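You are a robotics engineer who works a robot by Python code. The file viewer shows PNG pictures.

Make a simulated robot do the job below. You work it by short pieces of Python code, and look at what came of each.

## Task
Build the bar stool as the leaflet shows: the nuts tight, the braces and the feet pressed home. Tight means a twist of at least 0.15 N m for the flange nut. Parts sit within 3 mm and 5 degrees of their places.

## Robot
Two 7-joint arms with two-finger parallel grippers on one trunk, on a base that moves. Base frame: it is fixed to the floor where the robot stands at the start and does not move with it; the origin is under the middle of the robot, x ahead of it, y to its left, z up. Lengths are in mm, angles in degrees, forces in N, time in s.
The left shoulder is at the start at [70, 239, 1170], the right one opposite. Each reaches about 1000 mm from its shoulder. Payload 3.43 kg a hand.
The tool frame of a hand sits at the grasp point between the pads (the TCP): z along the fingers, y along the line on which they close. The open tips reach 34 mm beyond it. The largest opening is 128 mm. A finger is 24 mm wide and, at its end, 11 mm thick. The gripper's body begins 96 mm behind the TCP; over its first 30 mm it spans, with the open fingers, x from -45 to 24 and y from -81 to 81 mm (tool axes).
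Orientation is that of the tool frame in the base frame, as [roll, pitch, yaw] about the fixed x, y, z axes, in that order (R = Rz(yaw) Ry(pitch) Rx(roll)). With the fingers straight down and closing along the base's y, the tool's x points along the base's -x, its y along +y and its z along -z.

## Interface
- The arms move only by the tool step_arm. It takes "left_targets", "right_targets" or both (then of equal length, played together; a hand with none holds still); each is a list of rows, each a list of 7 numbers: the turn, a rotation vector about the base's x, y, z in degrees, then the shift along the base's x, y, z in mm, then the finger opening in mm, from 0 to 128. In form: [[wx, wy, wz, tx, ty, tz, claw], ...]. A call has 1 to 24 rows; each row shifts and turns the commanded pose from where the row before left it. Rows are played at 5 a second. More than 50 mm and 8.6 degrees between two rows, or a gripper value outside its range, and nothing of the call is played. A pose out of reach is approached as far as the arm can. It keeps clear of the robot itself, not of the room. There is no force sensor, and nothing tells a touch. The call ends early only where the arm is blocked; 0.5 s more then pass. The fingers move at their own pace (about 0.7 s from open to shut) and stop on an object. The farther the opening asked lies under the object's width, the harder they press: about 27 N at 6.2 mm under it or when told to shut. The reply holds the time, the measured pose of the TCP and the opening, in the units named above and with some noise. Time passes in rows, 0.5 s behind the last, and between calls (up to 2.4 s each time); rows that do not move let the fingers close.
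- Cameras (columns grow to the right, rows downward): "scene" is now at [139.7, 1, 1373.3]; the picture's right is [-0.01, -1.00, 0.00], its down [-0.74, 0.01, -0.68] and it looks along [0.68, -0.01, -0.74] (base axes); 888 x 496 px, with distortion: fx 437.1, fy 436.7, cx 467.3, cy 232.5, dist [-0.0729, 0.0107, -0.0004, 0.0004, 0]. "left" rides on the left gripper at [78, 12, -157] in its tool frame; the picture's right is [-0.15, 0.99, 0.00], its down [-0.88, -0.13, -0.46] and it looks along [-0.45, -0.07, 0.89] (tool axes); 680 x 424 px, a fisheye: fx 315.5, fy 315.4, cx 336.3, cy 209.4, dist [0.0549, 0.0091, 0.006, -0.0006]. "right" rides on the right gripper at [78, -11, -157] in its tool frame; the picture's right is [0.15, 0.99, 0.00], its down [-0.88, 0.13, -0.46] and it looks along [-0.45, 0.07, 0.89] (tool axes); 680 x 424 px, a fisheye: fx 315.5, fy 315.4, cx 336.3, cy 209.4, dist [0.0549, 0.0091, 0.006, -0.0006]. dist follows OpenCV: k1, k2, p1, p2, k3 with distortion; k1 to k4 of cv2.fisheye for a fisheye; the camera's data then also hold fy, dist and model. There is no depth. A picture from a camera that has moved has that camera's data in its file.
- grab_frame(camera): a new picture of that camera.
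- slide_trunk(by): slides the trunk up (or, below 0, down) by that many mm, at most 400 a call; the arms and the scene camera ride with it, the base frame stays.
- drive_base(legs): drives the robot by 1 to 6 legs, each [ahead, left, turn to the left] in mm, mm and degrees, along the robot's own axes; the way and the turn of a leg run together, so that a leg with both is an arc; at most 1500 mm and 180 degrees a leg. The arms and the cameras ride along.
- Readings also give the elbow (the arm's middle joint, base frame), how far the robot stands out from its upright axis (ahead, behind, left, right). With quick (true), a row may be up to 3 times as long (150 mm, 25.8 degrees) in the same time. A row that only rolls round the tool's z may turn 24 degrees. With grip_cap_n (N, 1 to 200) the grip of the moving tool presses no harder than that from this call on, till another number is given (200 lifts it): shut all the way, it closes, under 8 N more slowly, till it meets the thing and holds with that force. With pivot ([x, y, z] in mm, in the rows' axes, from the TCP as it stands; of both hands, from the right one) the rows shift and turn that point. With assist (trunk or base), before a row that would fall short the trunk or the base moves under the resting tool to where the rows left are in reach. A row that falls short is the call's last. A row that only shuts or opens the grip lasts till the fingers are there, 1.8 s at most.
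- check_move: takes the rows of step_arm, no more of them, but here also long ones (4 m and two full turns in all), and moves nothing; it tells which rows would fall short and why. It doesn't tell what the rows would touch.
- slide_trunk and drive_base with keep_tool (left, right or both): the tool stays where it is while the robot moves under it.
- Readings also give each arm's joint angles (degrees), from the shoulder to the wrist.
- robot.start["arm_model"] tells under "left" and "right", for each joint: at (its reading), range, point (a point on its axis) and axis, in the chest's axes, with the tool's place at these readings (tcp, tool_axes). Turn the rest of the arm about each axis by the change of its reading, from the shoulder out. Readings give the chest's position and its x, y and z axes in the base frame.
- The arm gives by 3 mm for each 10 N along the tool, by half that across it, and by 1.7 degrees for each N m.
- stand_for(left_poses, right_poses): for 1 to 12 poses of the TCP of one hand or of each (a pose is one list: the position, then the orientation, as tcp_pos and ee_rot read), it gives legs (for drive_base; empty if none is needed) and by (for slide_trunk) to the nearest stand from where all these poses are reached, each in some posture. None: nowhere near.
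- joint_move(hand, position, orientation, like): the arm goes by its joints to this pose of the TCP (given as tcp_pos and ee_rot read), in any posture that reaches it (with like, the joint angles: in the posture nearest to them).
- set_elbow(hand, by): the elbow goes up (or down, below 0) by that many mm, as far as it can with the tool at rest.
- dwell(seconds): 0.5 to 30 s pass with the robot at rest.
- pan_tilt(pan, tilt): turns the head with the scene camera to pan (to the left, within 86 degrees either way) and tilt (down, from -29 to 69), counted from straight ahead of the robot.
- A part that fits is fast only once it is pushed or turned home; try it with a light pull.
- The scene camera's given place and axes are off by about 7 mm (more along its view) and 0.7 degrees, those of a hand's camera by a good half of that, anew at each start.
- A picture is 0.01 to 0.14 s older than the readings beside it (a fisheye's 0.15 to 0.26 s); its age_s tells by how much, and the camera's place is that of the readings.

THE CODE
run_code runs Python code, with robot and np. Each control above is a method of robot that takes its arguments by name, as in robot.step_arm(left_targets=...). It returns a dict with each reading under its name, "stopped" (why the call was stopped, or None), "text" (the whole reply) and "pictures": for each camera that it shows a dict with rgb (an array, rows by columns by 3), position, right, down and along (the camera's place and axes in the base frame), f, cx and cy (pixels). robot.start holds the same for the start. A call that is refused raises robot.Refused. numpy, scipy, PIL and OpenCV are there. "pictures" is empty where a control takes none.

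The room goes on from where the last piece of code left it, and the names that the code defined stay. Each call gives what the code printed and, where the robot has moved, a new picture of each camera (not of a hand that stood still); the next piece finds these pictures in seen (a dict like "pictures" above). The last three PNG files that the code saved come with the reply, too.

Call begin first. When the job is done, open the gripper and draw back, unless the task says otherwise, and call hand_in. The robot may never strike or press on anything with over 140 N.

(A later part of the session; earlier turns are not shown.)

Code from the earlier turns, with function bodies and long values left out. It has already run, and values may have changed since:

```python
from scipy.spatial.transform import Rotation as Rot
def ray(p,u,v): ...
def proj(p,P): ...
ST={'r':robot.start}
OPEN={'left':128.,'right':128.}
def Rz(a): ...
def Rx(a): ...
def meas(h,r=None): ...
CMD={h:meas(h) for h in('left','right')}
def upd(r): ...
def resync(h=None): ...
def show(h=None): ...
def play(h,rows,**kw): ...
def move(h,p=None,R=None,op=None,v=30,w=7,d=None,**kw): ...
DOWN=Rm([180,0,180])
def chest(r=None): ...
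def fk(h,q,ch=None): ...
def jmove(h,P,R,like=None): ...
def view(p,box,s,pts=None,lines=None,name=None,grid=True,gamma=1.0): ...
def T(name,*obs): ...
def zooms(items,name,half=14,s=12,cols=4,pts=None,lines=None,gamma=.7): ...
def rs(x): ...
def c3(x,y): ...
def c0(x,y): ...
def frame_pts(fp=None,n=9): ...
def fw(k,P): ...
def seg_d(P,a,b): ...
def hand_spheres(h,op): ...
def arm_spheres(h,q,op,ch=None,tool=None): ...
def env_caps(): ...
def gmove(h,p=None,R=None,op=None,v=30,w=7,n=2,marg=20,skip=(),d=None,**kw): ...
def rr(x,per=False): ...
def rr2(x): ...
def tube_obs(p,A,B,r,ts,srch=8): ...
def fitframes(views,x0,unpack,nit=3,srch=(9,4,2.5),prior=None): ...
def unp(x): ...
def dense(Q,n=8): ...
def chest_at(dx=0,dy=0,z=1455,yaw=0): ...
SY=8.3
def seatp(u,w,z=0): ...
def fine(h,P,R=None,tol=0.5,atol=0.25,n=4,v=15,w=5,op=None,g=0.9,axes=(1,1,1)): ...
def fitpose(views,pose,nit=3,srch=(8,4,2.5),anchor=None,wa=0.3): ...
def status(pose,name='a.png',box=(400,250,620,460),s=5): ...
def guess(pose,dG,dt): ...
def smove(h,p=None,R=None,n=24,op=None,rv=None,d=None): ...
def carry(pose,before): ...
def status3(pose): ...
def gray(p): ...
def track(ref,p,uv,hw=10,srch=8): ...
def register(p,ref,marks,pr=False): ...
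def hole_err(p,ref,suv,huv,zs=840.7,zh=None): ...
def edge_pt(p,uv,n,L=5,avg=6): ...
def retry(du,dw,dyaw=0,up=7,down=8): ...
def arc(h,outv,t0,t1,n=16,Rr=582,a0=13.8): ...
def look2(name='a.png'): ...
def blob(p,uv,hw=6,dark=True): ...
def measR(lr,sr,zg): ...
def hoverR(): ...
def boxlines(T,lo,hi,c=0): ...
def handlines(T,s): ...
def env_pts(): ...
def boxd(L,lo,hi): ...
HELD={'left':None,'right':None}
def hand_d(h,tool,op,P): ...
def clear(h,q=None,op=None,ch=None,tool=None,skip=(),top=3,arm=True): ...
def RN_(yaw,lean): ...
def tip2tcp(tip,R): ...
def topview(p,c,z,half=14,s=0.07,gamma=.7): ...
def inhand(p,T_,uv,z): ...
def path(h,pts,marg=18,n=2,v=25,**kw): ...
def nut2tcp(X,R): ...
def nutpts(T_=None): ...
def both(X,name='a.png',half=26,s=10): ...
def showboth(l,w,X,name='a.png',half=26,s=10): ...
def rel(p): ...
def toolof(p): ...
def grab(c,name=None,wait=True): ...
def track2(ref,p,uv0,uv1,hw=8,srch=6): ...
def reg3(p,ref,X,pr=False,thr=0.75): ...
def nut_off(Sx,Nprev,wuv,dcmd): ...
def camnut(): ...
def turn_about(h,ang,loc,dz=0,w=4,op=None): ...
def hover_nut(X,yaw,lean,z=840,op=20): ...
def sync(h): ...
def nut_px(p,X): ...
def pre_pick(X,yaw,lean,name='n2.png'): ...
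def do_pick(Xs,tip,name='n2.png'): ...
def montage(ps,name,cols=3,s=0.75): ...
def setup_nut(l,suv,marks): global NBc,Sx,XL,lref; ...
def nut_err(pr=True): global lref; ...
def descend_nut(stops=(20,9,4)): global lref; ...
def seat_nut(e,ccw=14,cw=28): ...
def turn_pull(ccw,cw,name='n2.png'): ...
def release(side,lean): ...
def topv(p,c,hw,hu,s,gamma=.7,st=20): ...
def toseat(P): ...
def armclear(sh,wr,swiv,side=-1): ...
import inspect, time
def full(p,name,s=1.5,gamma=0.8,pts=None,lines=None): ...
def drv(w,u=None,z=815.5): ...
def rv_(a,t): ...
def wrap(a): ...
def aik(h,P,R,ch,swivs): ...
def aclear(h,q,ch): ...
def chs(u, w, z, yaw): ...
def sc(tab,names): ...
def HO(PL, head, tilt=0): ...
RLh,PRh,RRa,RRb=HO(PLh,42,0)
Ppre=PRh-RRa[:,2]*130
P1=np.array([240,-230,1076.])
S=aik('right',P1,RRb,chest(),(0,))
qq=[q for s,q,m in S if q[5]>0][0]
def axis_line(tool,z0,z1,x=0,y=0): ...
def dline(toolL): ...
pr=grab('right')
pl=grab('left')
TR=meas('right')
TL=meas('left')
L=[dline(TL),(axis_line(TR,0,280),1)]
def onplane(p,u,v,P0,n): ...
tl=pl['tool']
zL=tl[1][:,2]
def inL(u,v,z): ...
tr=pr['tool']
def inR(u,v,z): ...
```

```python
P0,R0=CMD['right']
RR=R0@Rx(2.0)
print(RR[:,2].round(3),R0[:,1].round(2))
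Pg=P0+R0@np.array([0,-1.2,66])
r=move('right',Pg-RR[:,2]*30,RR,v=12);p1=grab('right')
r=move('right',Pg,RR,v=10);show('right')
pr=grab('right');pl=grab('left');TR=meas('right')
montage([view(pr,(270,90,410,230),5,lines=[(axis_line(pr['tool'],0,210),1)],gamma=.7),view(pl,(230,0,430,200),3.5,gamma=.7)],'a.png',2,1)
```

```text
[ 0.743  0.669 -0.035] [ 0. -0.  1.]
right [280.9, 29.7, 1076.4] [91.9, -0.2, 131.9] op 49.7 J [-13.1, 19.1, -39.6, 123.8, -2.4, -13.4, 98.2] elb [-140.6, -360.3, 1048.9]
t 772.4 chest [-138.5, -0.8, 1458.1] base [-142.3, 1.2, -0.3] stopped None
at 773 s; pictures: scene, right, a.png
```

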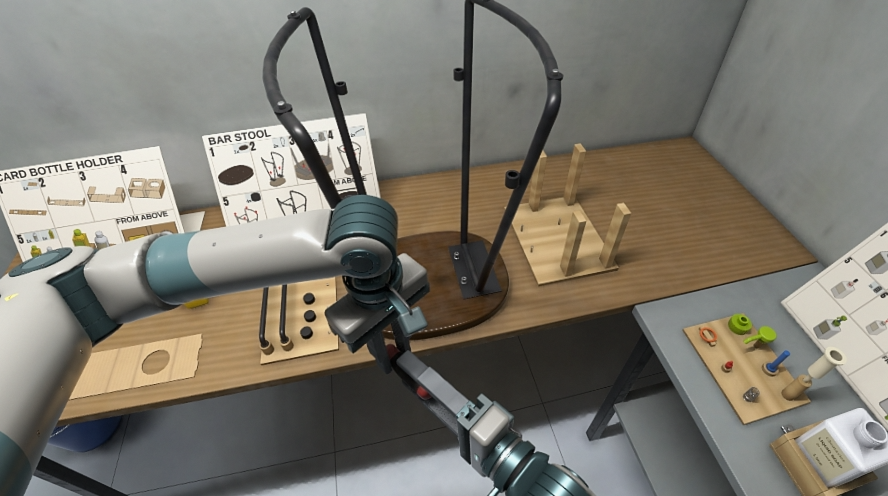

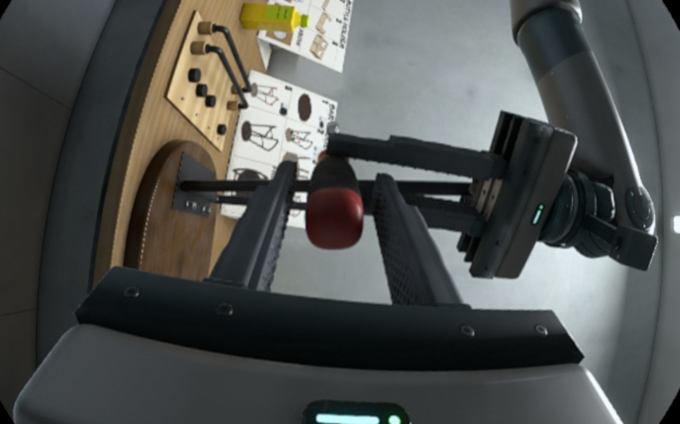

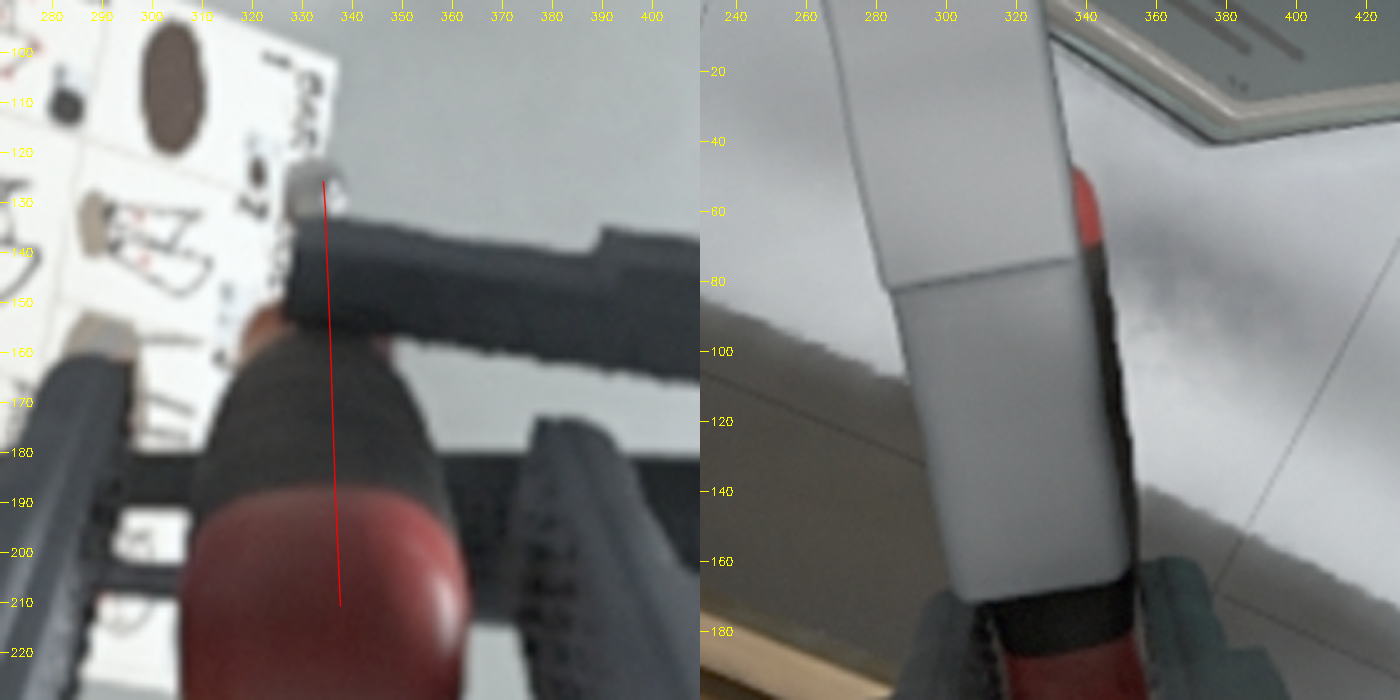

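```python
play('right',[[0,0,0,0,0,0,36]]*2+[[0,0,0,0,0,0,0]]*4);show('right')
p1=grab('right')
HOREL=dict(L=meas('left'),R=meas('right'),cL=CMD['left'],cR=CMD['right'],JL=ST['r']['left_joint angles'],JR=ST['r']['right_joint angles'],pl=grab('left'),pr=p1)
if 24<ST['r']['right_opening']<34:
    play('left',[[0,0,0,0,0,0,48]]*3);p2=grab('right')
    move('left',d=[0,0,60],v=15);HELD['left']=None
    p3=grab('right');show('right');show('left')
    HELD['right']=[((0,0,-12),(0,0,70),17),((0,0,70),(0,0,198),7)]
    montage([view(p,(290,100,380,260),5,lines=[(axis_line(p['tool'],0,205),1)],gamma=.7) for p in (p1,p2,p3)],'a.png',3,1)
```

```text
right [281.2, 29.9, 1076.2] [92.3, -0.2, 132.0] op 28.9 J [-13.0, 19.1, -39.7, 123.9, -2.3, -13.9, 98.2] elb [-144.1, -360.1, 1051.4]
t 775.4 chest [-138.6, -0.9, 1458.1] base [-142.3, 1.2, -0.3] stopped None
right [281.2, 29.9, 1076.4] [92.3, -0.2, 132.0] op 28.9 J [-12.9, 19.1, -39.7, 124.0, -2.3, -14.0, 98.2] elb [-142.6, -360.8, 1049.8]
t 780.5 chest [-138.5, -0.9, 1457.8] base [-142.3, 1.2, -0.3] stopped None
left [324.3, 68.8, 1160.9] [179.9, -0.3, -138.3] op 48.0 J [72.9, 27.1, -79.7, 122.7, 78.3, -99.9, 135.3] elb [309.6, 405.4, 1347.7]
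t 780.5 chest [-138.5, -0.9, 1457.8] base [-142.3, 1.2, -0.3] stopped None
at 780 s; pictures: scene, right, left, a.png
```

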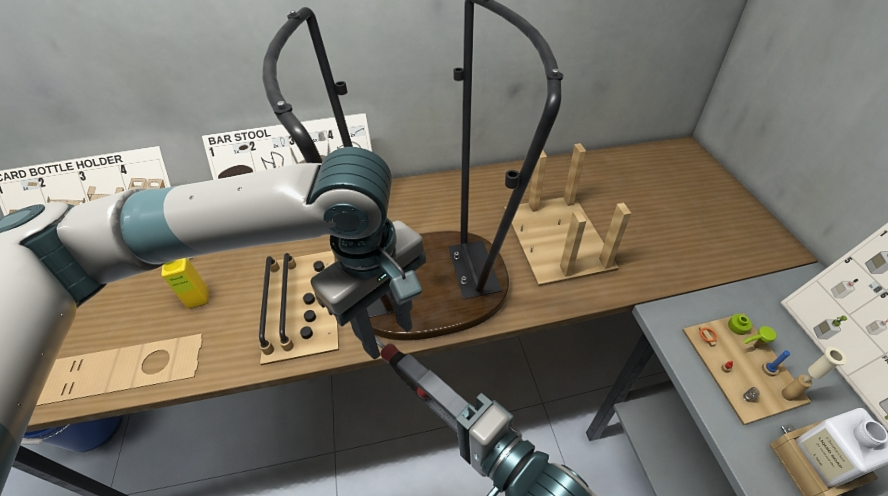

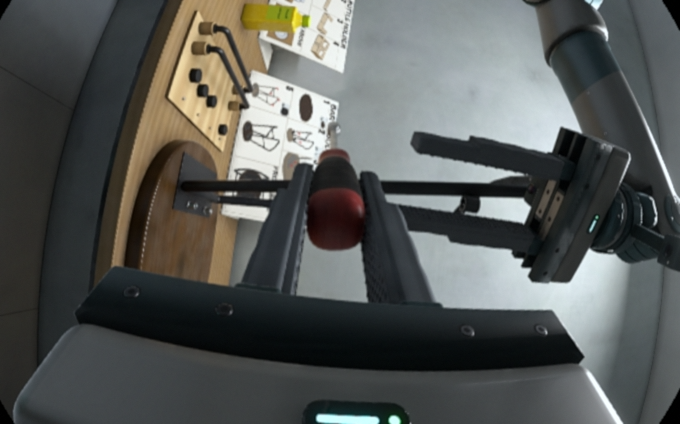

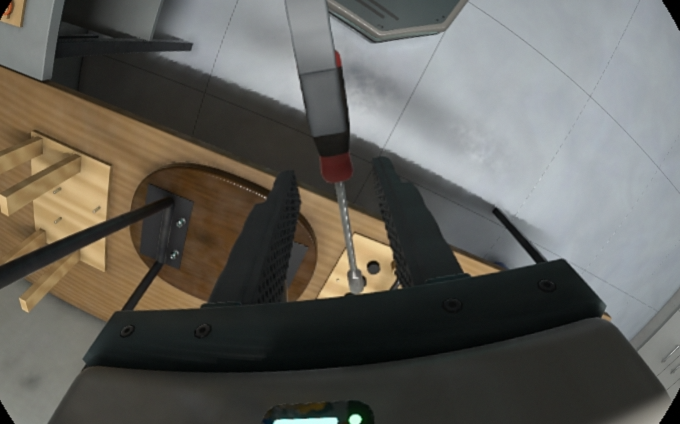

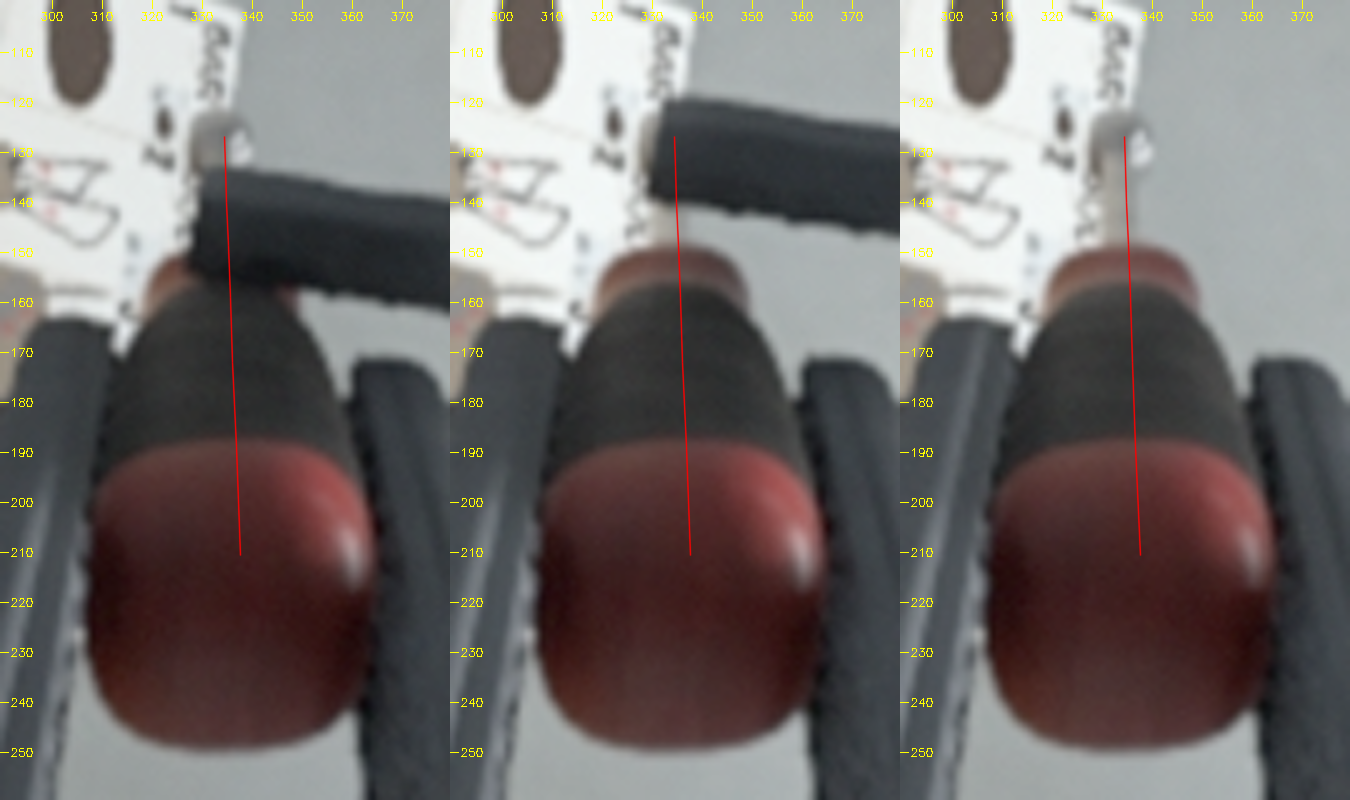

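```python
def roll(h,ang,step=20,op=None):
    n=max(1,int(np.ceil(abs(ang)/step-1e-9)));z=CMD[h][1][:,2]
    return play(h,[list(z*ang/n)+[0,0,0,OPEN[h] if op is None else op]]*n)
move('right',d=-CMD['right'][1][:,2]*110,v=25)
show('right')
ims=[];RP=[]
for a in (0,90,90,90):
    if a: roll('right',a)
    p=grab('left');RP.append((p,meas('right')));show('right')
    if ST['r']['stopped']: break
tip=RP[0][1][0]+RP[0][1][1][:,2]*205
u,v=proj(RP[0][0],tip)[0];print(u,v)
montage([view(p,(u-20,v-50,u+20,v+15),10,gamma=.8,lines=[(axis_line(t,150,205),1)]) for p,t in RP],'a.png',4,1)
```

```text
right [197.4, -45.7, 1079.3] [92.3, -0.2, 132.0] op 28.9 J [-27.9, 28.8, -33.3, 131.8, -1.7, -5.1, 97.5] elb [-229.4, -429.5, 1104.1]
t 782.0 chest [-139.0, 0.4, 1457.6] base [-142.3, 1.2, -0.3] stopped None
right [197.4, -45.5, 1079.5] [92.3, -0.2, 132.0] op 28.9 J [-27.9, 28.8, -33.3, 131.8, -1.8, -5.1, 97.5] elb [-231.5, -428.6, 1105.9]
t 782.5 chest [-138.9, 0.4, 1457.6] base [-142.3, 1.2, -0.3] stopped None
right [198.5, -45.3, 1079.9] [177.0, -87.9, 45.0] op 28.9 J [-30.1, 25.4, -29.4, 131.6, 42.8, -6.6, 141.5] elb [-246.6, -407.6, 1103.7]
t 784.7 chest [-138.8, 0.6, 1457.8] base [-142.3, 1.2, -0.3] stopped None
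right [197.8, -44.2, 1079.8] [-92.2, -12.6, -47.7] op 28.9 J [-39.4, -8.3, -1.0, 131.8, 78.1, -47.1, 172.3] elb [-319.1, -176.8, 1110.7]
t 786.9 chest [-139.2, 1.3, 1457.0] base [-142.3, 1.2, -0.3] stopped None
right [197.8, -44.7, 1079.7] [-92.2, -12.6, -47.7] op 28.9 J [-39.4, -8.2, -0.9, 131.8, 78.2, -47.0, 172.3] elb [-317.9, -175.6, 1107.8]
t 788.2 chest [-139.3, 1.4, 1457.0] base [-142.3, 1.2, -0.3] stopped None
339.82769147335324 194.55940522193654
at 788 s; pictures: scene, right, a.png
```

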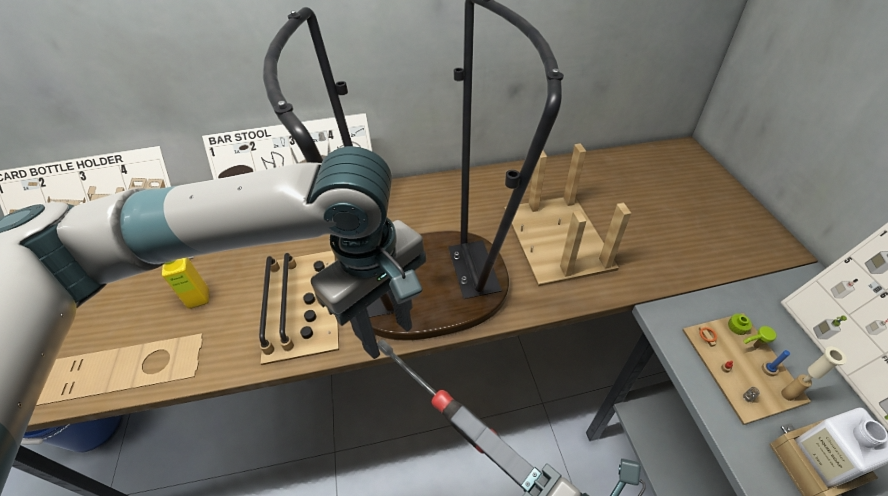

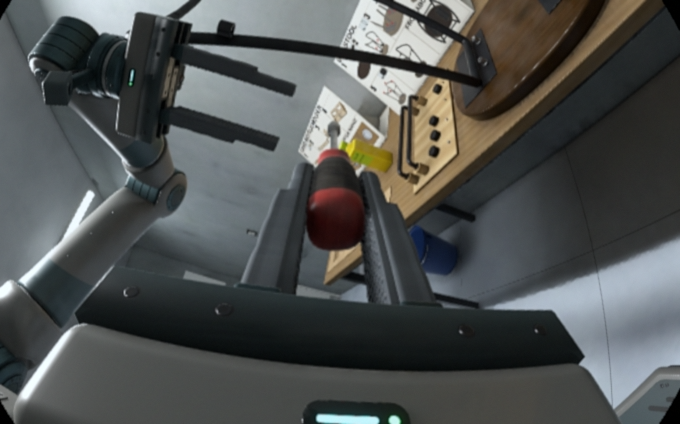

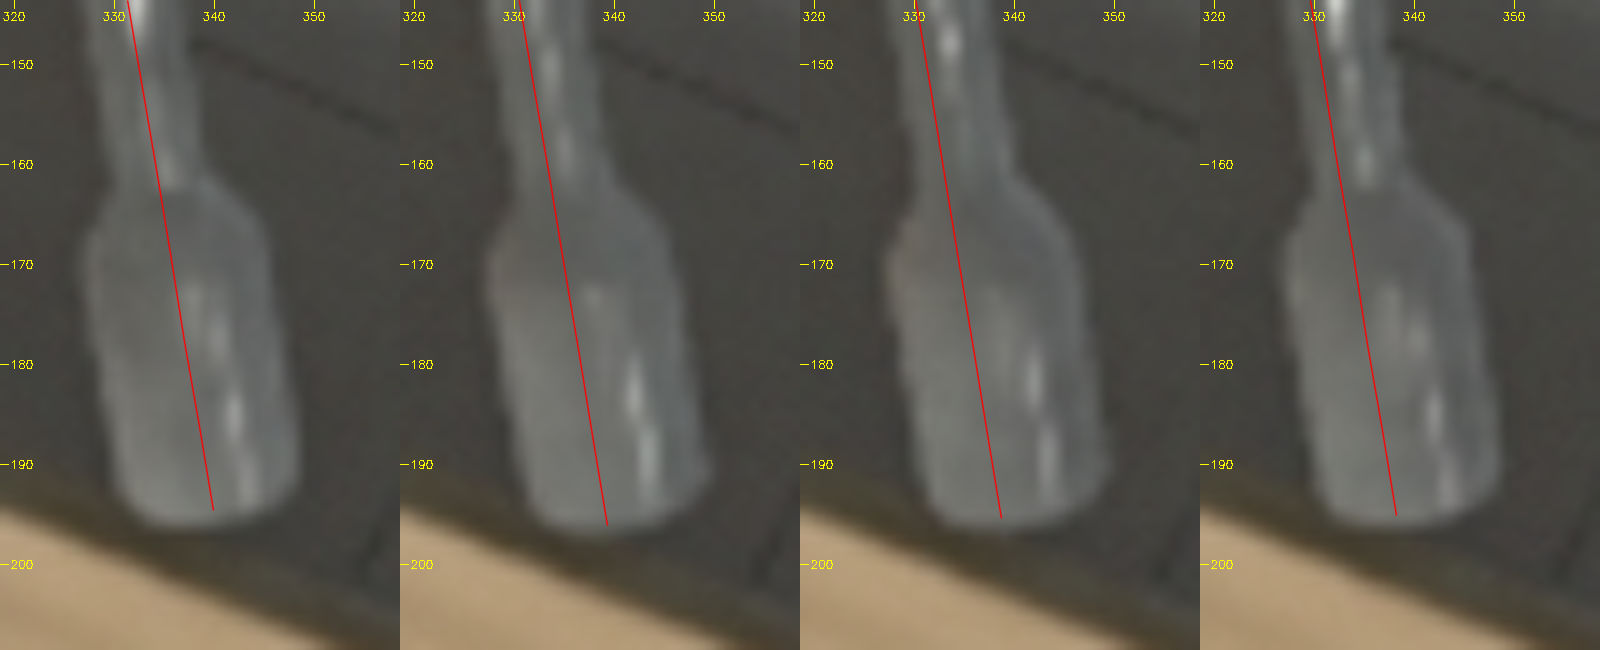

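```python
print(ST['r']['text'][:400]);resync('right')
ok=path('left',[(np.array([290,200,1160.]),Rz(0)@DOWN),(np.array([260,380,1120.]),Rz(0)@DOWN)],marg=25,n=4,v=35);show('left')
Pt=np.array([300,-150,1080.])
for yaw in (0,90,180,270):
    for sw,q,m in aik('right',Pt,Rz(yaw)@DOWN,chest(),(0,)): print(yaw,sw,q.round(),round(m))
```

```text
clock: 788.2
left_tcp_pos: [324.4, 69.4, 1160.9]
left_ee_rot: [179.9, -0.3, -138.3]
left_opening: 48.0
left_joint angles: [72.8, 27.1, -79.7, 122.5, 78.3, -99.8, 135.1]
left_elbow: [309.6, 405.4, 1347.7]
right_tcp_pos: [197.8, -44.7, 1079.7]
right_ee_rot: [-92.2, -12.6, -47.7]
right_opening: 28.9
right_joint angles: [-39.4, -8.2, -0.9, 131.8, 78.2, -47.0, 172.3]
right_elbow: [-317.9, -175.6, 1107.
[-348.  234.  330.] elb [-355.  568.  544.] [(84, ('wrist', 'frame1')), (103, ('fore', 'frame1'))]
[-350.  416.  291.] elb [-515.  708.  576.] [(239, ('body', 'frame1')), (240, ('wrist', 'frame1'))]
left [259.7, 380.6, 1121.0] [179.9, 0.0, 180.0] op 48.0 J [64.8, 75.8, -80.7, 133.6, 75.0, -83.3, 58.3] elb [53.5, 645.8, 1406.8]
t 793.5 chest [-140.2, 2.5, 1459.2] base [-142.4, 1.2, -0.3] stopped None
0 0 [ 74.  39. -96. 126.  70. -85.  89.] 18
0 0 [  74.   39.  -96.  126. -110.   85.  -91.] 18
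90 0 [ 74.  39. -96. 126.  70. -85.  -1.] 18
90 0 [  74.   39.  -96.  126. -110.   85.  179.] 18
180 0 [ 74.  39. -96. 126.  70. -85. -91.] 18
180 0 [  74.   39.  -96.  126. -110.   85.   89.] 18
270 0 [ 74.  39. -96. 126.  70. -85. 179.] 18
270 0 [  74.   39.  -96.  126. -110.   85.   -1.] 18
at 793 s; pictures: scene, left
```

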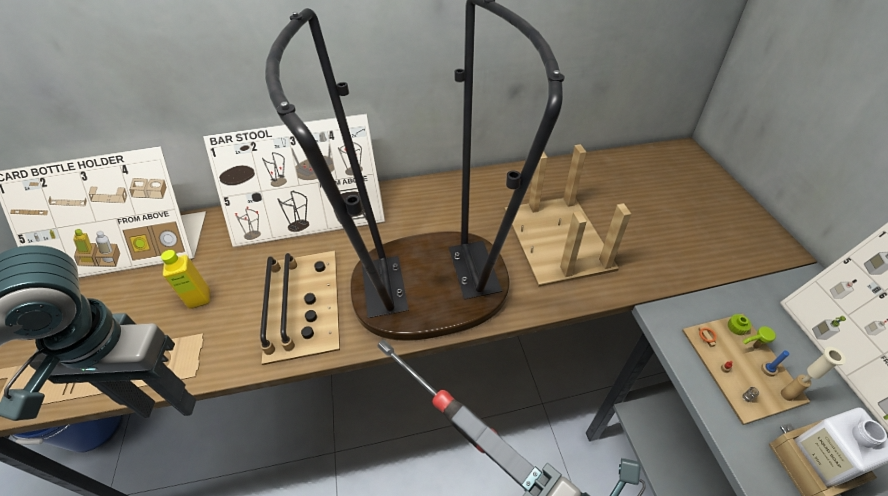

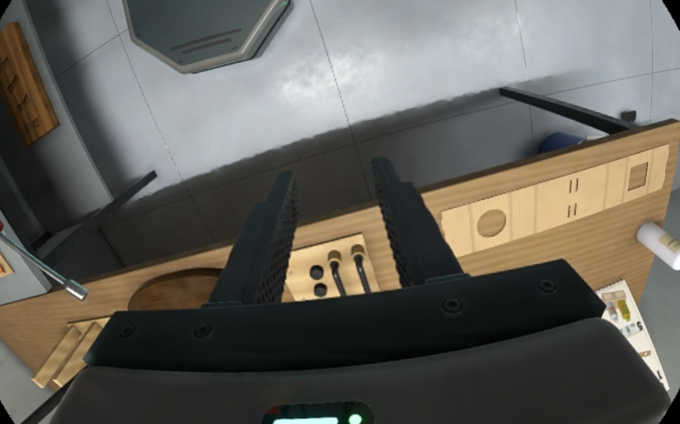

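```python
def simj(h,q0,q1,n=12,L=205):
    for s in np.linspace(0,1,n+1):
        q=np.array(q0)+(np.array(q1)-np.array(q0))*s;p,R,pts,ax=fk(h,q)
        print(round(s,2),'tcp',p.round(),'tip',(p+R[:,2]*L).round(),'elb',pts[3].round(),clear(h,q,tool=(p,R),top=1))
q0=ST['r']['right_joint angles']
Pt=np.array([220,-130,1080.])
S=[q for sw,q,m in aik('right',Pt,Rz(180)@DOWN,chest(),(0,)) if q[5]>0];print(S)
simj('right',q0,S[0])
```

```text
[array([  72.97890244,   35.50329664, -100.30030627,  137.96253318,
       -114.37342626,   87.07264617,  104.05581402])]
0.0 tcp [ 195.  -46. 1082.] tip [ 348.   91. 1074.] elb [-317. -177. 1110.] [(156, ('held', 'frame1'))]
0.08 tcp [ 264.  -32. 1115.] tip [ 427.   92. 1114.] elb [-259. -200. 1073.] [(74, ('held', 'frame1'))]
0.17 tcp [ 315.  -20. 1179.] tip [ 486.   90. 1206.] elb [-195. -223. 1047.] [(29, ('held', 'frame1'))]
0.25 tcp [ 336.   -4. 1265.] tip [ 499.   97. 1336.] elb [-129. -246. 1033.] [(44, ('held', 'frame1'))]
0.33 tcp [ 317.   18. 1354.] tip [ 447.  120. 1475.] elb [ -61. -269. 1031.] [(54, ('held', 'frame1'))]
0.42 tcp [ 258.   46. 1423.] tip [ 329.  156. 1581.] elb [   5. -293. 1041.] [(154, ('held', 'frame1'))]
0.5 tcp [ 174.   73. 1451.] tip [ 167.  197. 1614.] elb [  68. -317. 1062.] [(225, ('body', 'frame1'))]
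0.58 tcp [  87.   91. 1427.] tip [   2.  226. 1555.] elb [ 125. -341. 1093.] [(251, ('body', 'frame1'))]
0.67 tcp [  25.   92. 1356.] tip [-117.  228. 1414.] elb [ 174. -366. 1134.] [(260, ('fore', 'frame2'))]
0.75 tcp [   7.   68. 1259.] tip [-154.  191. 1226.] elb [ 215. -390. 1181.] [(241, ('fore', 'frame2'))]
0.83 tcp [  42.   21. 1163.] tip [ -96.  114. 1043.] elb [ 245. -415. 1234.] [(222, ('fore', 'frame2'))]
0.92 tcp [ 120.  -48. 1098.] tip [ 42.   2. 915.] elb [ 265. -439. 1290.] [(207, ('fore', 'frame2'))]
1.0 tcp [ 222. -130. 1081.] tip [ 222. -130.  876.] elb [ 273. -464. 1348.] [(171, ('cam', 'frame2'))]
at 793 s; pictures: none, as the robot has not moved
```

```python
qB=np.array([-28,29,-33,132,-2,-5,97.]);qB2=np.array([-28,29,-33,132,-112,4,97.])
qF=S[0].copy();qF[6]=90
simj('right',q0,qB,4);print();simj('right',qB,qB2,2);print();simj('right',qB2,qF,10)
```

```text
0.0 tcp [ 195.  -46. 1082.] tip [ 348.   91. 1074.] elb [-317. -177. 1110.] [(156, ('held', 'frame1'))]
0.25 tcp [ 210.  -49. 1049.] tip [ 365.   79. 1009.] elb [-303. -242. 1095.] [(159, ('held', 'frame1'))]
0.5 tcp [ 222.  -59. 1043.] tip [383.  58. 995.] elb [-283. -307. 1090.] [(152, ('held', 'frame1'))]
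0.75 tcp [ 221.  -61. 1060.] tip [ 386.   57. 1028.] elb [-259. -370. 1094.] [(144, ('held', 'frame1'))]
1.0 tcp [ 196.  -48. 1085.] tip [ 349.   89. 1078.] elb [-231. -431. 1108.] [(155, ('held', 'frame1'))]

0.0 tcp [ 196.  -48. 1085.] tip [ 349.   89. 1078.] elb [-231. -431. 1108.] [(155, ('held', 'frame1'))]
0.5 tcp [ 195.  -47. 1105.] tip [ 347.   90. 1115.] elb [-231. -431. 1108.] [(148, ('held', 'frame1'))]
1.0 tcp [ 184.  -35. 1098.] tip [ 326.  112. 1102.] elb [-231. -431. 1108.] [(166, ('held', 'frame1'))]

0.0 tcp [ 184.  -35. 1098.] tip [ 326.  112. 1102.] elb [-231. -431. 1108.] [(166, ('held', 'frame1'))]
0.1 tcp [ 179.   19. 1124.] tip [ 284.  195. 1134.] elb [-169. -433. 1088.] [(204, ('held', 'frame1'))]
0.2 tcp [ 163.   60. 1141.] tip [ 226.  255. 1147.] elb [-105. -435. 1078.] [(271, ('held', 'frame1'))]
0.3 tcp [ 142.   86. 1147.] tip [ 163.  290. 1138.] elb [ -41. -437. 1080.] [(299, ('body', 'frame1'))]
0.4 tcp [ 122.   96. 1141.] tip [ 106.  298. 1106.] elb [  22. -440. 1093.] [(291, ('cam', 'frame2'))]
0.5 tcp [ 108.   90. 1125.] tip [  65.  279. 1056.] elb [  81. -443. 1116.] [(270, ('cam', 'frame2'))]
0.6 tcp [ 106.   69. 1105.] tip [ 47. 234. 997.] elb [ 135. -447. 1148.] [(253, ('cam', 'frame2'))]
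0.7 tcp [ 117.   34. 1084.] tip [ 57. 166. 939.] elb [ 182. -451. 1189.] [(239, ('cam', 'frame2'))]
0.8 tcp [ 142.  -13. 1070.] tip [ 93.  79. 893.] elb [ 222. -455. 1237.] [(217, ('cam', 'frame2'))]
0.9 tcp [ 179.  -69. 1067.] tip [151. -21. 870.] elb [ 252. -459. 1290.] [(195, ('cam', 'frame2'))]
1.0 tcp [ 222. -130. 1081.] tip [ 222. -130.  876.] elb [ 273. -464. 1348.] [(176, ('cam', 'frame2'))]
at 793 s; pictures: none, as the robot has not moved
```

```python
move('left',[230,520,1150],op=0,v=35);show('left')
def jq(h,q):
    p,R,_,_=fk(h,q);r=jmove(h,p,R,like=q);show(h)
    e=np.abs(np.array(r[h+'_joint angles'])-q).max()
    return (not r['stopped']) and e<15
WAY=[qB,qB2,np.array([5,31,-55,134,-113,25,95.]),np.array([40,33,-78,136,-113,55,92.]),qF]
for q in WAY:
    if not jq('right',q): print('off');break
```

```text
left [227.9, 519.2, 1149.4] [179.9, -0.1, 179.9] op 0.1 J [64.2, 94.3, -77.6, 126.2, 83.5, -78.2, 32.9] elb [-65.9, 670.6, 1459.8]
t 795.1 chest [-140.2, 3.3, 1454.4] base [-142.3, 1.2, -0.3] stopped None
Traceback (most recent call last):
  File "code132", line 9, in <module>
    if not jq('right',q): print('off');break
           ~~^^^^^^^^^^^
  File "code132", line 4, in jq
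    p,R,_,_=fk(h,q);r=jmove(h,p,R,like=q);show(h)
                      ~~~~~^^^^^^^^^^^^^^
  File "code10", line 5, in jmove
    r=upd(robot.joint_move(hand=h,position=[float(x) for x in P],orientation=[float(x) for x in eul(R)],**kw))
          ~~~~~~~~~~~~~~~~^^^^^^^^^^^^^^^^^^^^^^^^^^^^^^^^^^^^^^^^^^^^^^^^^^^^^^^^^^^^^^^^^^^^^^^^^^^^^^^^^^^
Refused: it found no way there; nothing moved
at 795 s; pictures: scene, left
```

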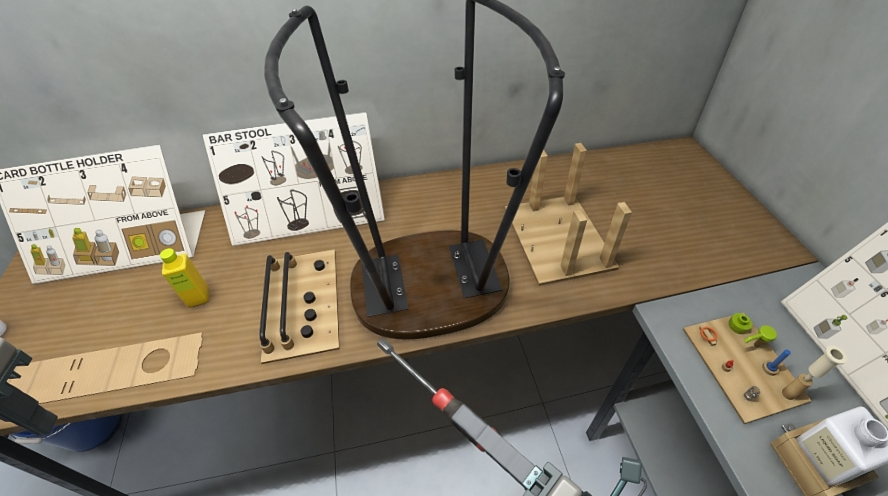

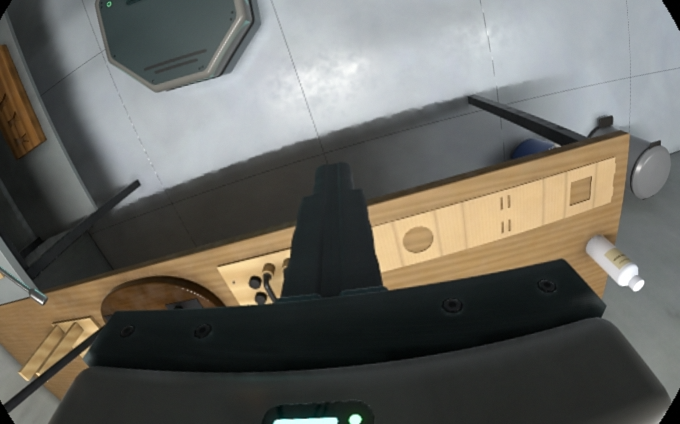

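```python
def play(h,rows,**kw):
    r=None
    for i in range(0,len(rows),24):
        ch=[[float(x) for x in q] for q in rows[i:i+24]]
        r=upd(robot.step_arm(**{h+'_targets':ch},**kw))
        p,R=CMD[h]
        for q in ch:
            p=p+np.array(q[3:6]);R=Rot.from_rotvec(np.radians(q[:3])).as_matrix()@R
        CMD[h]=(p,R);OPEN[h]=ch[-1][6]
        extra=[l for l in r['text'].split('\n') if not any(l.startswith(k) for k in('clock','left_','right_','trunk travel','robot x','stands out','chest ','head pan'))]
        if extra: print('NOTE',extra)
        pm,Rm=meas(h);ea=np.degrees(np.linalg.norm(Rot.from_matrix(Rm@R.T).as_rotvec()))
        if r['stopped']:
            print('STOPPED',r['stopped']);resync(h);break
        if ea>4 or np.linalg.norm(pm-p)>15:
            print('SHORT?',(pm-p).round(1),round(ea,1));resync(h);r['stopped']='short';break
    return r
resync('right')
for k in range(3):
    roll('right',-60,step=15);show('right')
r=upd(robot.set_elbow(hand='right',by=60));show('right')
```

```text
NOTE ["right joints allow a turn about the tool's z of: [50.0, -360.0]"]
right [197.7, -44.5, 1079.4] [-98.1, -72.2, -40.3] op 28.9 J [-38.6, -0.9, -5.9, 131.8, 77.7, -39.0, 115.9] elb [-314.5, -228.4, 1102.5]
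t 796.8 chest [-142.0, 2.6, 1457.1] base [-142.3, 1.2, -0.3] stopped None
NOTE ["right joints allow a turn about the tool's z of: [110.0, -360.0]"]
right [197.9, -44.7, 1079.5] [93.6, -47.3, 129.3] op 28.9 J [-37.2, 8.0, -12.9, 131.9, 75.8, -28.0, 60.5] elb [-305.3, -291.7, 1102.1]
t 798.2 chest [-140.3, 2.9, 1456.7] base [-142.3, 1.2, -0.3] stopped None
NOTE ["right joints allow a turn about the tool's z of: [170.0, -340.0]"]
right [197.3, -44.6, 1080.2] [92.8, 12.6, 132.4] op 28.9 J [-33.6, 19.3, -23.0, 132.3, 63.4, -13.9, 16.5] elb [-274.4, -366.5, 1099.1]
t 799.5 chest [-141.1, 2.4, 1457.1] base [-142.3, 1.2, -0.3] stopped None
right [196.7, -44.3, 1080.3] [92.8, 12.5, 132.3] op 28.9 J [-39.2, -4.7, -3.4, 132.0, 77.4, -42.8, -5.4] elb [-317.7, -198.0, 1107.4]
t 801.0 chest [-140.7, 4.3, 1457.3] base [-142.3, 1.2, -0.3] stopped None
at 801 s; pictures: scene, right
```

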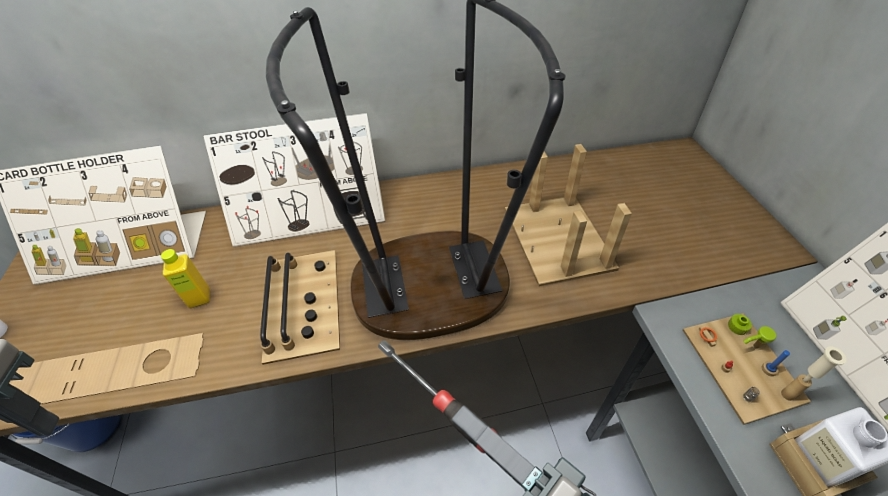

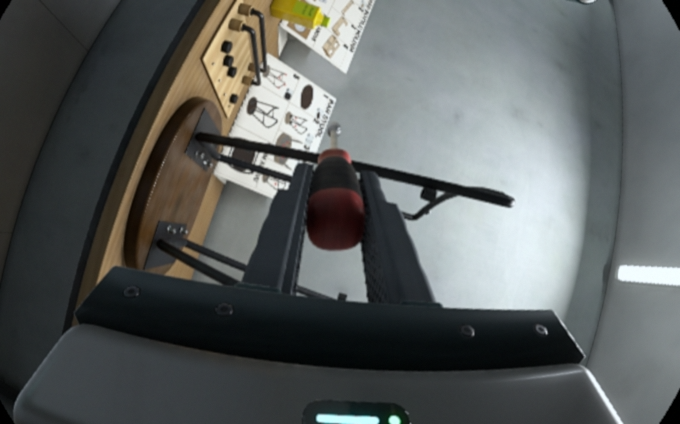

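```python
def safej(h,q,minc=60,L=205):
    q0=np.array(ST['r'][h+'_joint angles']);c=1e9
    for s in np.linspace(0,1,9):
        qq=q0+(np.array(q)-q0)*s;p,R,pts,ax=fk(h,qq);c=min(c,clear(h,qq,tool=(p,R),top=1)[0][0])
    if c<minc: print('too near',c);return False
    try: return jq(h,np.array(q,float))
    except robot.Refused as e: print('refused',e);return False
WAY=[[-28,29,-33,132,40,-5,30],[-28,29,-33,132,-112,8,60],[5,31,-55,134,-113,25,60],[40,33,-78,136,-113,55,60],list(qF[:6])+[60]]
for q in WAY:
    if not safej('right',q): print('off');break
```

```text
right [187.0, -35.0, 1087.0] [91.4, 26.0, 135.8] op 28.9 J [-28.5, 28.6, -32.8, 132.4, 41.5, -5.3, 27.9] elb [-234.6, -430.7, 1106.8]
t 803.5 chest [-140.4, 2.3, 1456.3] base [-142.3, 1.2, -0.3] stopped None
refused it found no way there; nothing moved
off
at 803 s; pictures: scene, right
```

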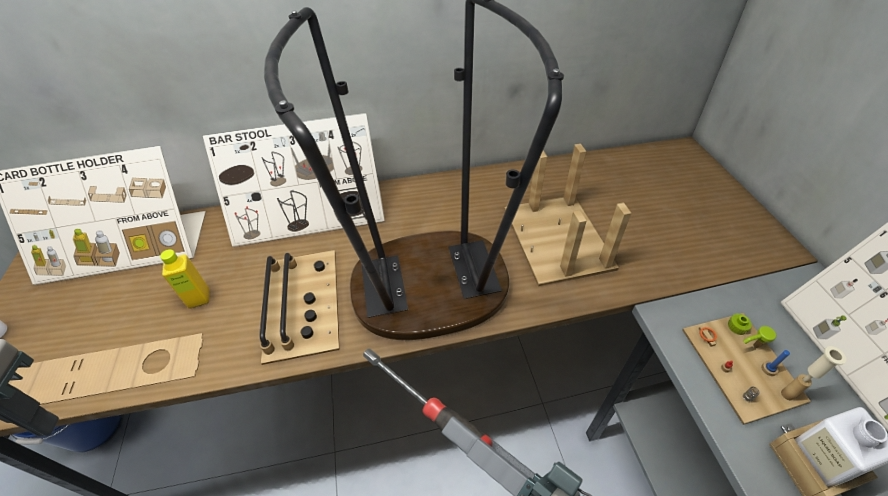

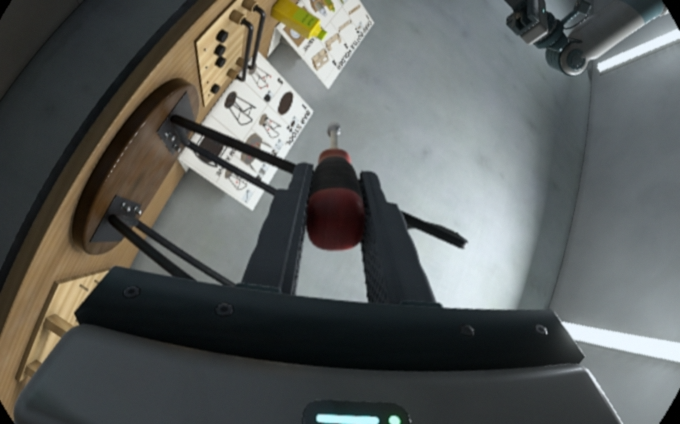

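```python
WAY=[[-22,29,-37,130,-20,20,30],[-15,30,-42,130,-70,25,45],[5,31,-55,134,-113,30,60],[40,33,-78,136,-113,55,60],list(qF[:6])+[60]]
for q in WAY:
    if not safej('right',q): print('off');break
```

```text
right [167.1, -10.1, 1176.9] [-0.7, 67.6, 55.0] op 28.9 J [-21.9, 29.6, -37.6, 130.0, -18.0, 20.3, 27.6] elb [-191.6, -433.1, 1093.1]
t 805.9 chest [-140.7, 2.3, 1457.3] base [-142.3, 1.2, -0.3] stopped None
right [125.6, 46.9, 1145.7] [-72.8, 48.6, -1.6] op 28.9 J [-14.4, 31.3, -43.8, 130.4, -68.2, 23.0, 43.0] elb [-145.1, -441.2, 1085.3]
t 807.8 chest [-140.5, 2.3, 1457.3] base [-142.3, 1.2, -0.3] stopped None
right [138.8, 91.7, 1148.6] [-93.3, 11.1, -4.4] op 28.9 J [6.3, 32.1, -57.0, 134.8, -114.8, 28.4, 62.1] elb [-17.7, -445.4, 1085.1]
t 809.9 chest [-139.9, 2.9, 1455.1] base [-142.3, 1.2, -0.3] stopped None
right [114.8, 62.1, 1103.7] [-126.5, -5.9, 25.4] op 28.9 J [37.8, 32.6, -76.0, 136.8, -114.1, 57.2, 60.1] elb [164.9, -443.9, 1163.5]
t 812.0 chest [-139.8, 2.5, 1457.4] base [-142.3, 1.2, -0.3] stopped None
right [222.0, -129.7, 1079.2] [-179.8, -0.3, 44.0] op 28.9 J [71.2, 35.9, -97.8, 138.8, -114.4, 89.1, 60.0] elb [269.4, -467.9, 1335.5]
t 814.3 chest [-137.8, 1.2, 1455.5] base [-142.3, 1.2, -0.3] stopped None
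at 814 s; pictures: scene, right
```

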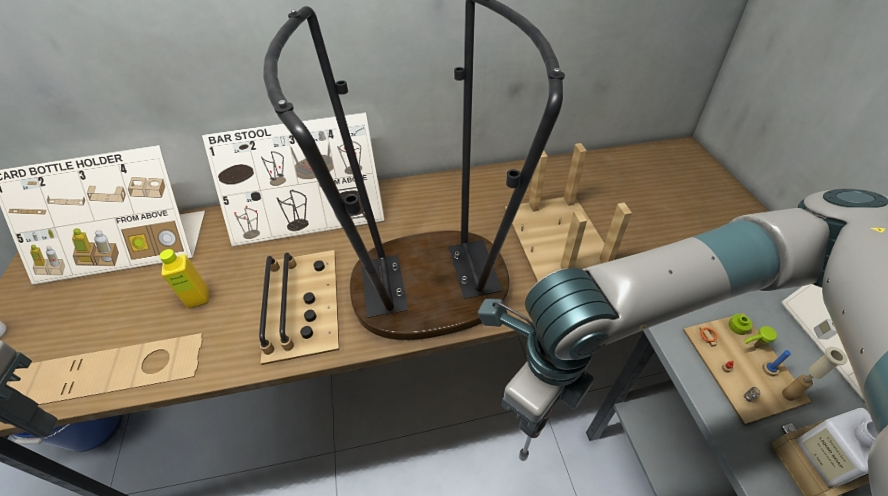

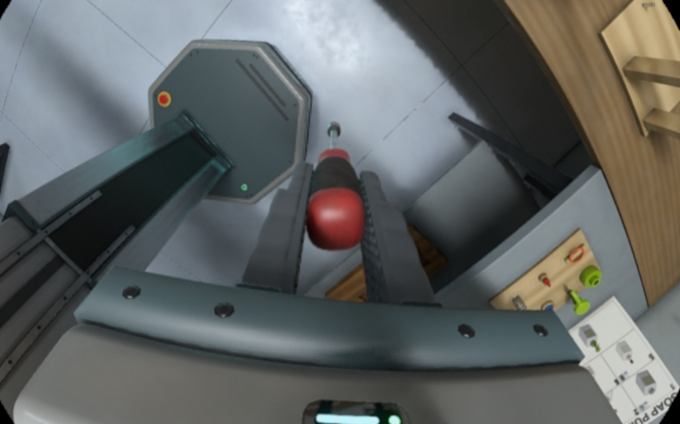

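```python
move('right',[250,-120,1166],Rz(-136)@DOWN,v=30)
r=upd(robot.slide_trunk(by=-125));resync()
path('right',[(np.array([335,-62,1041.]),Rz(-136)@DOWN)],marg=25,n=4);show('right')
def st(h='right'):
    r=ST['r'];print('J',np.round(r[h+'_joint angles']).astype(int),'elb',np.round(r[h+'_elbow']).astype(int),'tcp',r[h+'_tcp_pos'],r[h+'_ee_rot'],'ch',r['chest position'][2])
for a in (-60,-60,-60,60,60,60,60,-240,240):
    roll('right',a);st()
    if ST['r']['stopped'] or clear('right')[0][0]<40: break
```

```text
NOTE ["right joints allow a turn about the tool's z of: [110.0, -230.0]"]
NOTE ["right joints allow a turn about the tool's z of: [120.0, -220.0]"]
NOTE ["right joints allow a turn about the tool's z of: [120.0, -220.0]"]
[-340.  -33.  211.] elb [-404. -371.  445.] [(107, ('fore', 'frame2')), (110, ('cam', 'frame1'))]
right [334.2, -61.5, 1041.2] [-180.0, -0.1, 43.9] op 28.9 J [82.0, 26.4, -88.9, 120.9, -97.7, 91.4, 50.1] elb [319.8, -405.3, 1275.7]
t 820.6 chest [-136.9, 1.4, 1328.2] base [-142.3, 1.2, -0.3] stopped None
NOTE ["right joints allow a turn about the tool's z of: [180.0, -160.0]"]
J [ 85  26 -92 120 -96  89 -10] elb [ 324 -402 1289] tcp [335.9, -61.3, 1040.3] [-179.9, 0.0, 104.3] ch 1326.0
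NOTE ["right joints allow a turn about the tool's z of: [240.0, -100.0]"]
J [ 86  26 -94 120 -96  87 -70] elb [ 322 -400 1301] tcp [334.0, -61.9, 1039.7] [-180.0, -0.4, 163.9] ch 1328.2
NOTE ["right joints allow a turn about the tool's z of: [300.0, -40.0]"]
J [  87   26  -96  120  -95   86 -130] elb [ 325 -401 1310] tcp [335.0, -61.9, 1040.7] [180.0, -0.7, -136.2] ch 1330.3
NOTE ["right joints allow a turn about the tool's z of: [240.0, -100.0]"]
J [ 86  26 -94 120 -96  87 -70] elb [ 322 -401 1300] tcp [333.8, -62.2, 1041.0] [-179.9, -0.2, 164.3] ch 1327.9
NOTE ["right joints allow a turn about the tool's z of: [180.0, -160.0]"]
J [ 84  26 -92 120 -97  89 -10] elb [ 321 -402 1290] tcp [336.2, -61.7, 1040.6] [179.9, -0.1, 104.4] ch 1327.4
NOTE ["right joints allow a turn about the tool's z of: [120.0, -220.0]"]
J [ 82  26 -89 121 -98  91  50] elb [ 321 -403 1274] tcp [335.6, -63.0, 1039.1] [-179.9, -0.1, 44.4] ch 1328.1
NOTE ["right joints allow a turn about the tool's z of: [60.0, -280.0]"]
J [ 80  26 -86 121 -99  94 109] elb [ 320 -401 1259] tcp [334.5, -63.2, 1041.6] [179.9, -0.4, -15.7] ch 1326.8
NOTE ["right joints allow a turn about the tool's z of: [300.0, -40.0]"]
J [  88   26  -96  120  -95   86 -130] elb [ 323 -401 1309] tcp [334.9, -63.1, 1041.1] [179.9, -0.6, -135.7] ch 1327.9
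NOTE ["right joints allow a turn about the tool's z of: [60.0, -280.0]"]
J [ 80  26 -86 121 -99  94 109] elb [ 320 -403 1260] tcp [334.9, -63.5, 1041.8] [179.9, -0.4, -15.8] ch 1325.5
at 835 s; pictures: scene, right, left
```

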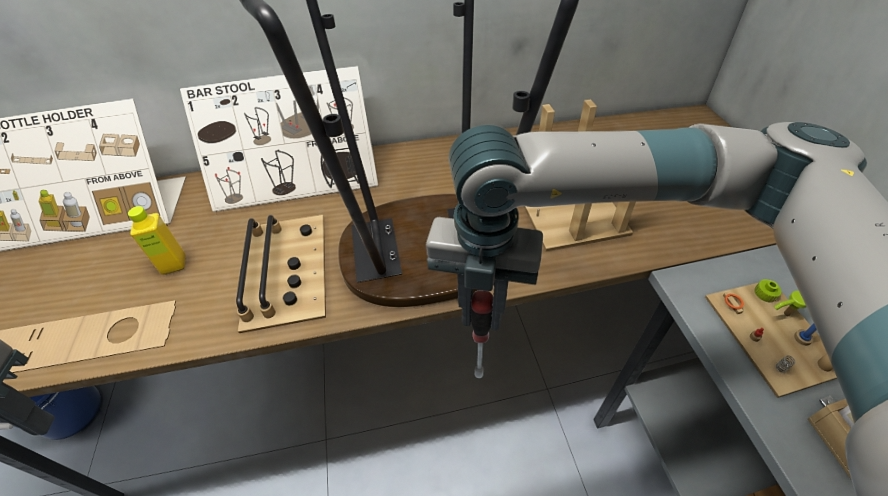

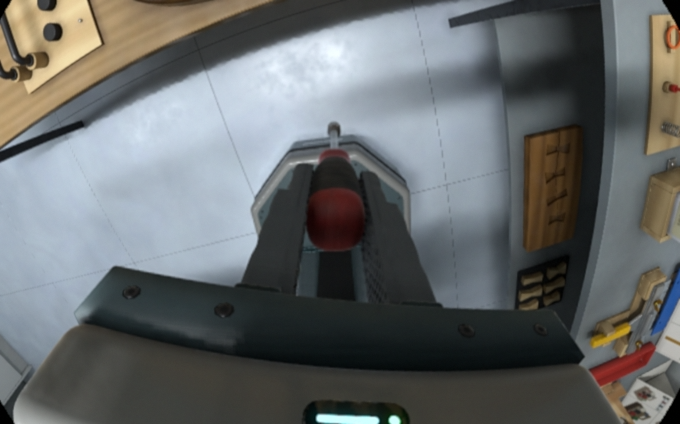

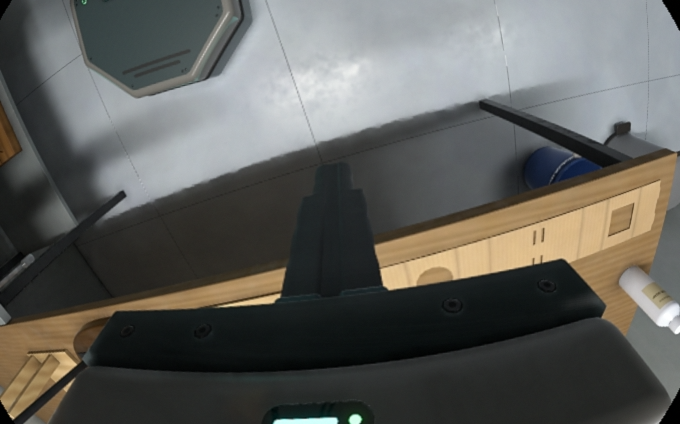

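```python
src=inspect.getsource(play).replace("'head pan'))]","'head pan')) and 'joints allow' not in l]")
exec(src)
roll('right',-110);st()
r=upd(robot.set_elbow(hand='right',by=-55));st()
for a in (-145,290,-290,145):
    roll('right',a);st()
    if ST['r']['stopped'] or clear('right')[0][0]<40: break
move('right',d=[0,0,14]);st();move('right',d=[0,0,-14]);st()
```

```text
J [ 84  26 -91 121 -97  89   0] elb [ 322 -405 1287] tcp [334.2, -63.0, 1041.5] [179.9, -0.2, 94.1] ch 1326.5
J [  76   26  -82  121 -100   97   -1] elb [ 315 -398 1238] tcp [334.0, -63.1, 1041.2] [179.9, -0.2, 94.0] ch 1326.2
J [  82   26  -89  120  -97   92 -145] elb [ 319 -401 1274] tcp [334.0, -63.2, 1041.7] [180.0, -0.5, -121.0] ch 1326.3
J [  75   26  -80  120 -100  100  143] elb [ 314 -398 1230] tcp [334.4, -63.0, 1041.7] [179.9, -0.2, -50.5] ch 1327.6
J [  86   26  -94  120  -96   88 -145] elb [ 324 -399 1296] tcp [334.5, -63.0, 1041.2] [179.9, -0.6, -121.0] ch 1327.4
J [ 81  26 -88 121 -98  92   0] elb [ 322 -399 1266] tcp [332.7, -61.7, 1040.4] [179.9, 0.0, 94.5] ch 1325.4
J [ 83  26 -87 121 -96  93   0] elb [ 321 -402 1277] tcp [333.6, -62.0, 1055.0] [179.9, 0.1, 94.1] ch 1325.4
J [ 81  26 -88 120 -98  93   0] elb [ 320 -402 1267] tcp [335.0, -62.6, 1039.2] [179.9, 0.1, 94.2] ch 1325.5
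at 851 s; pictures: scene, right
```

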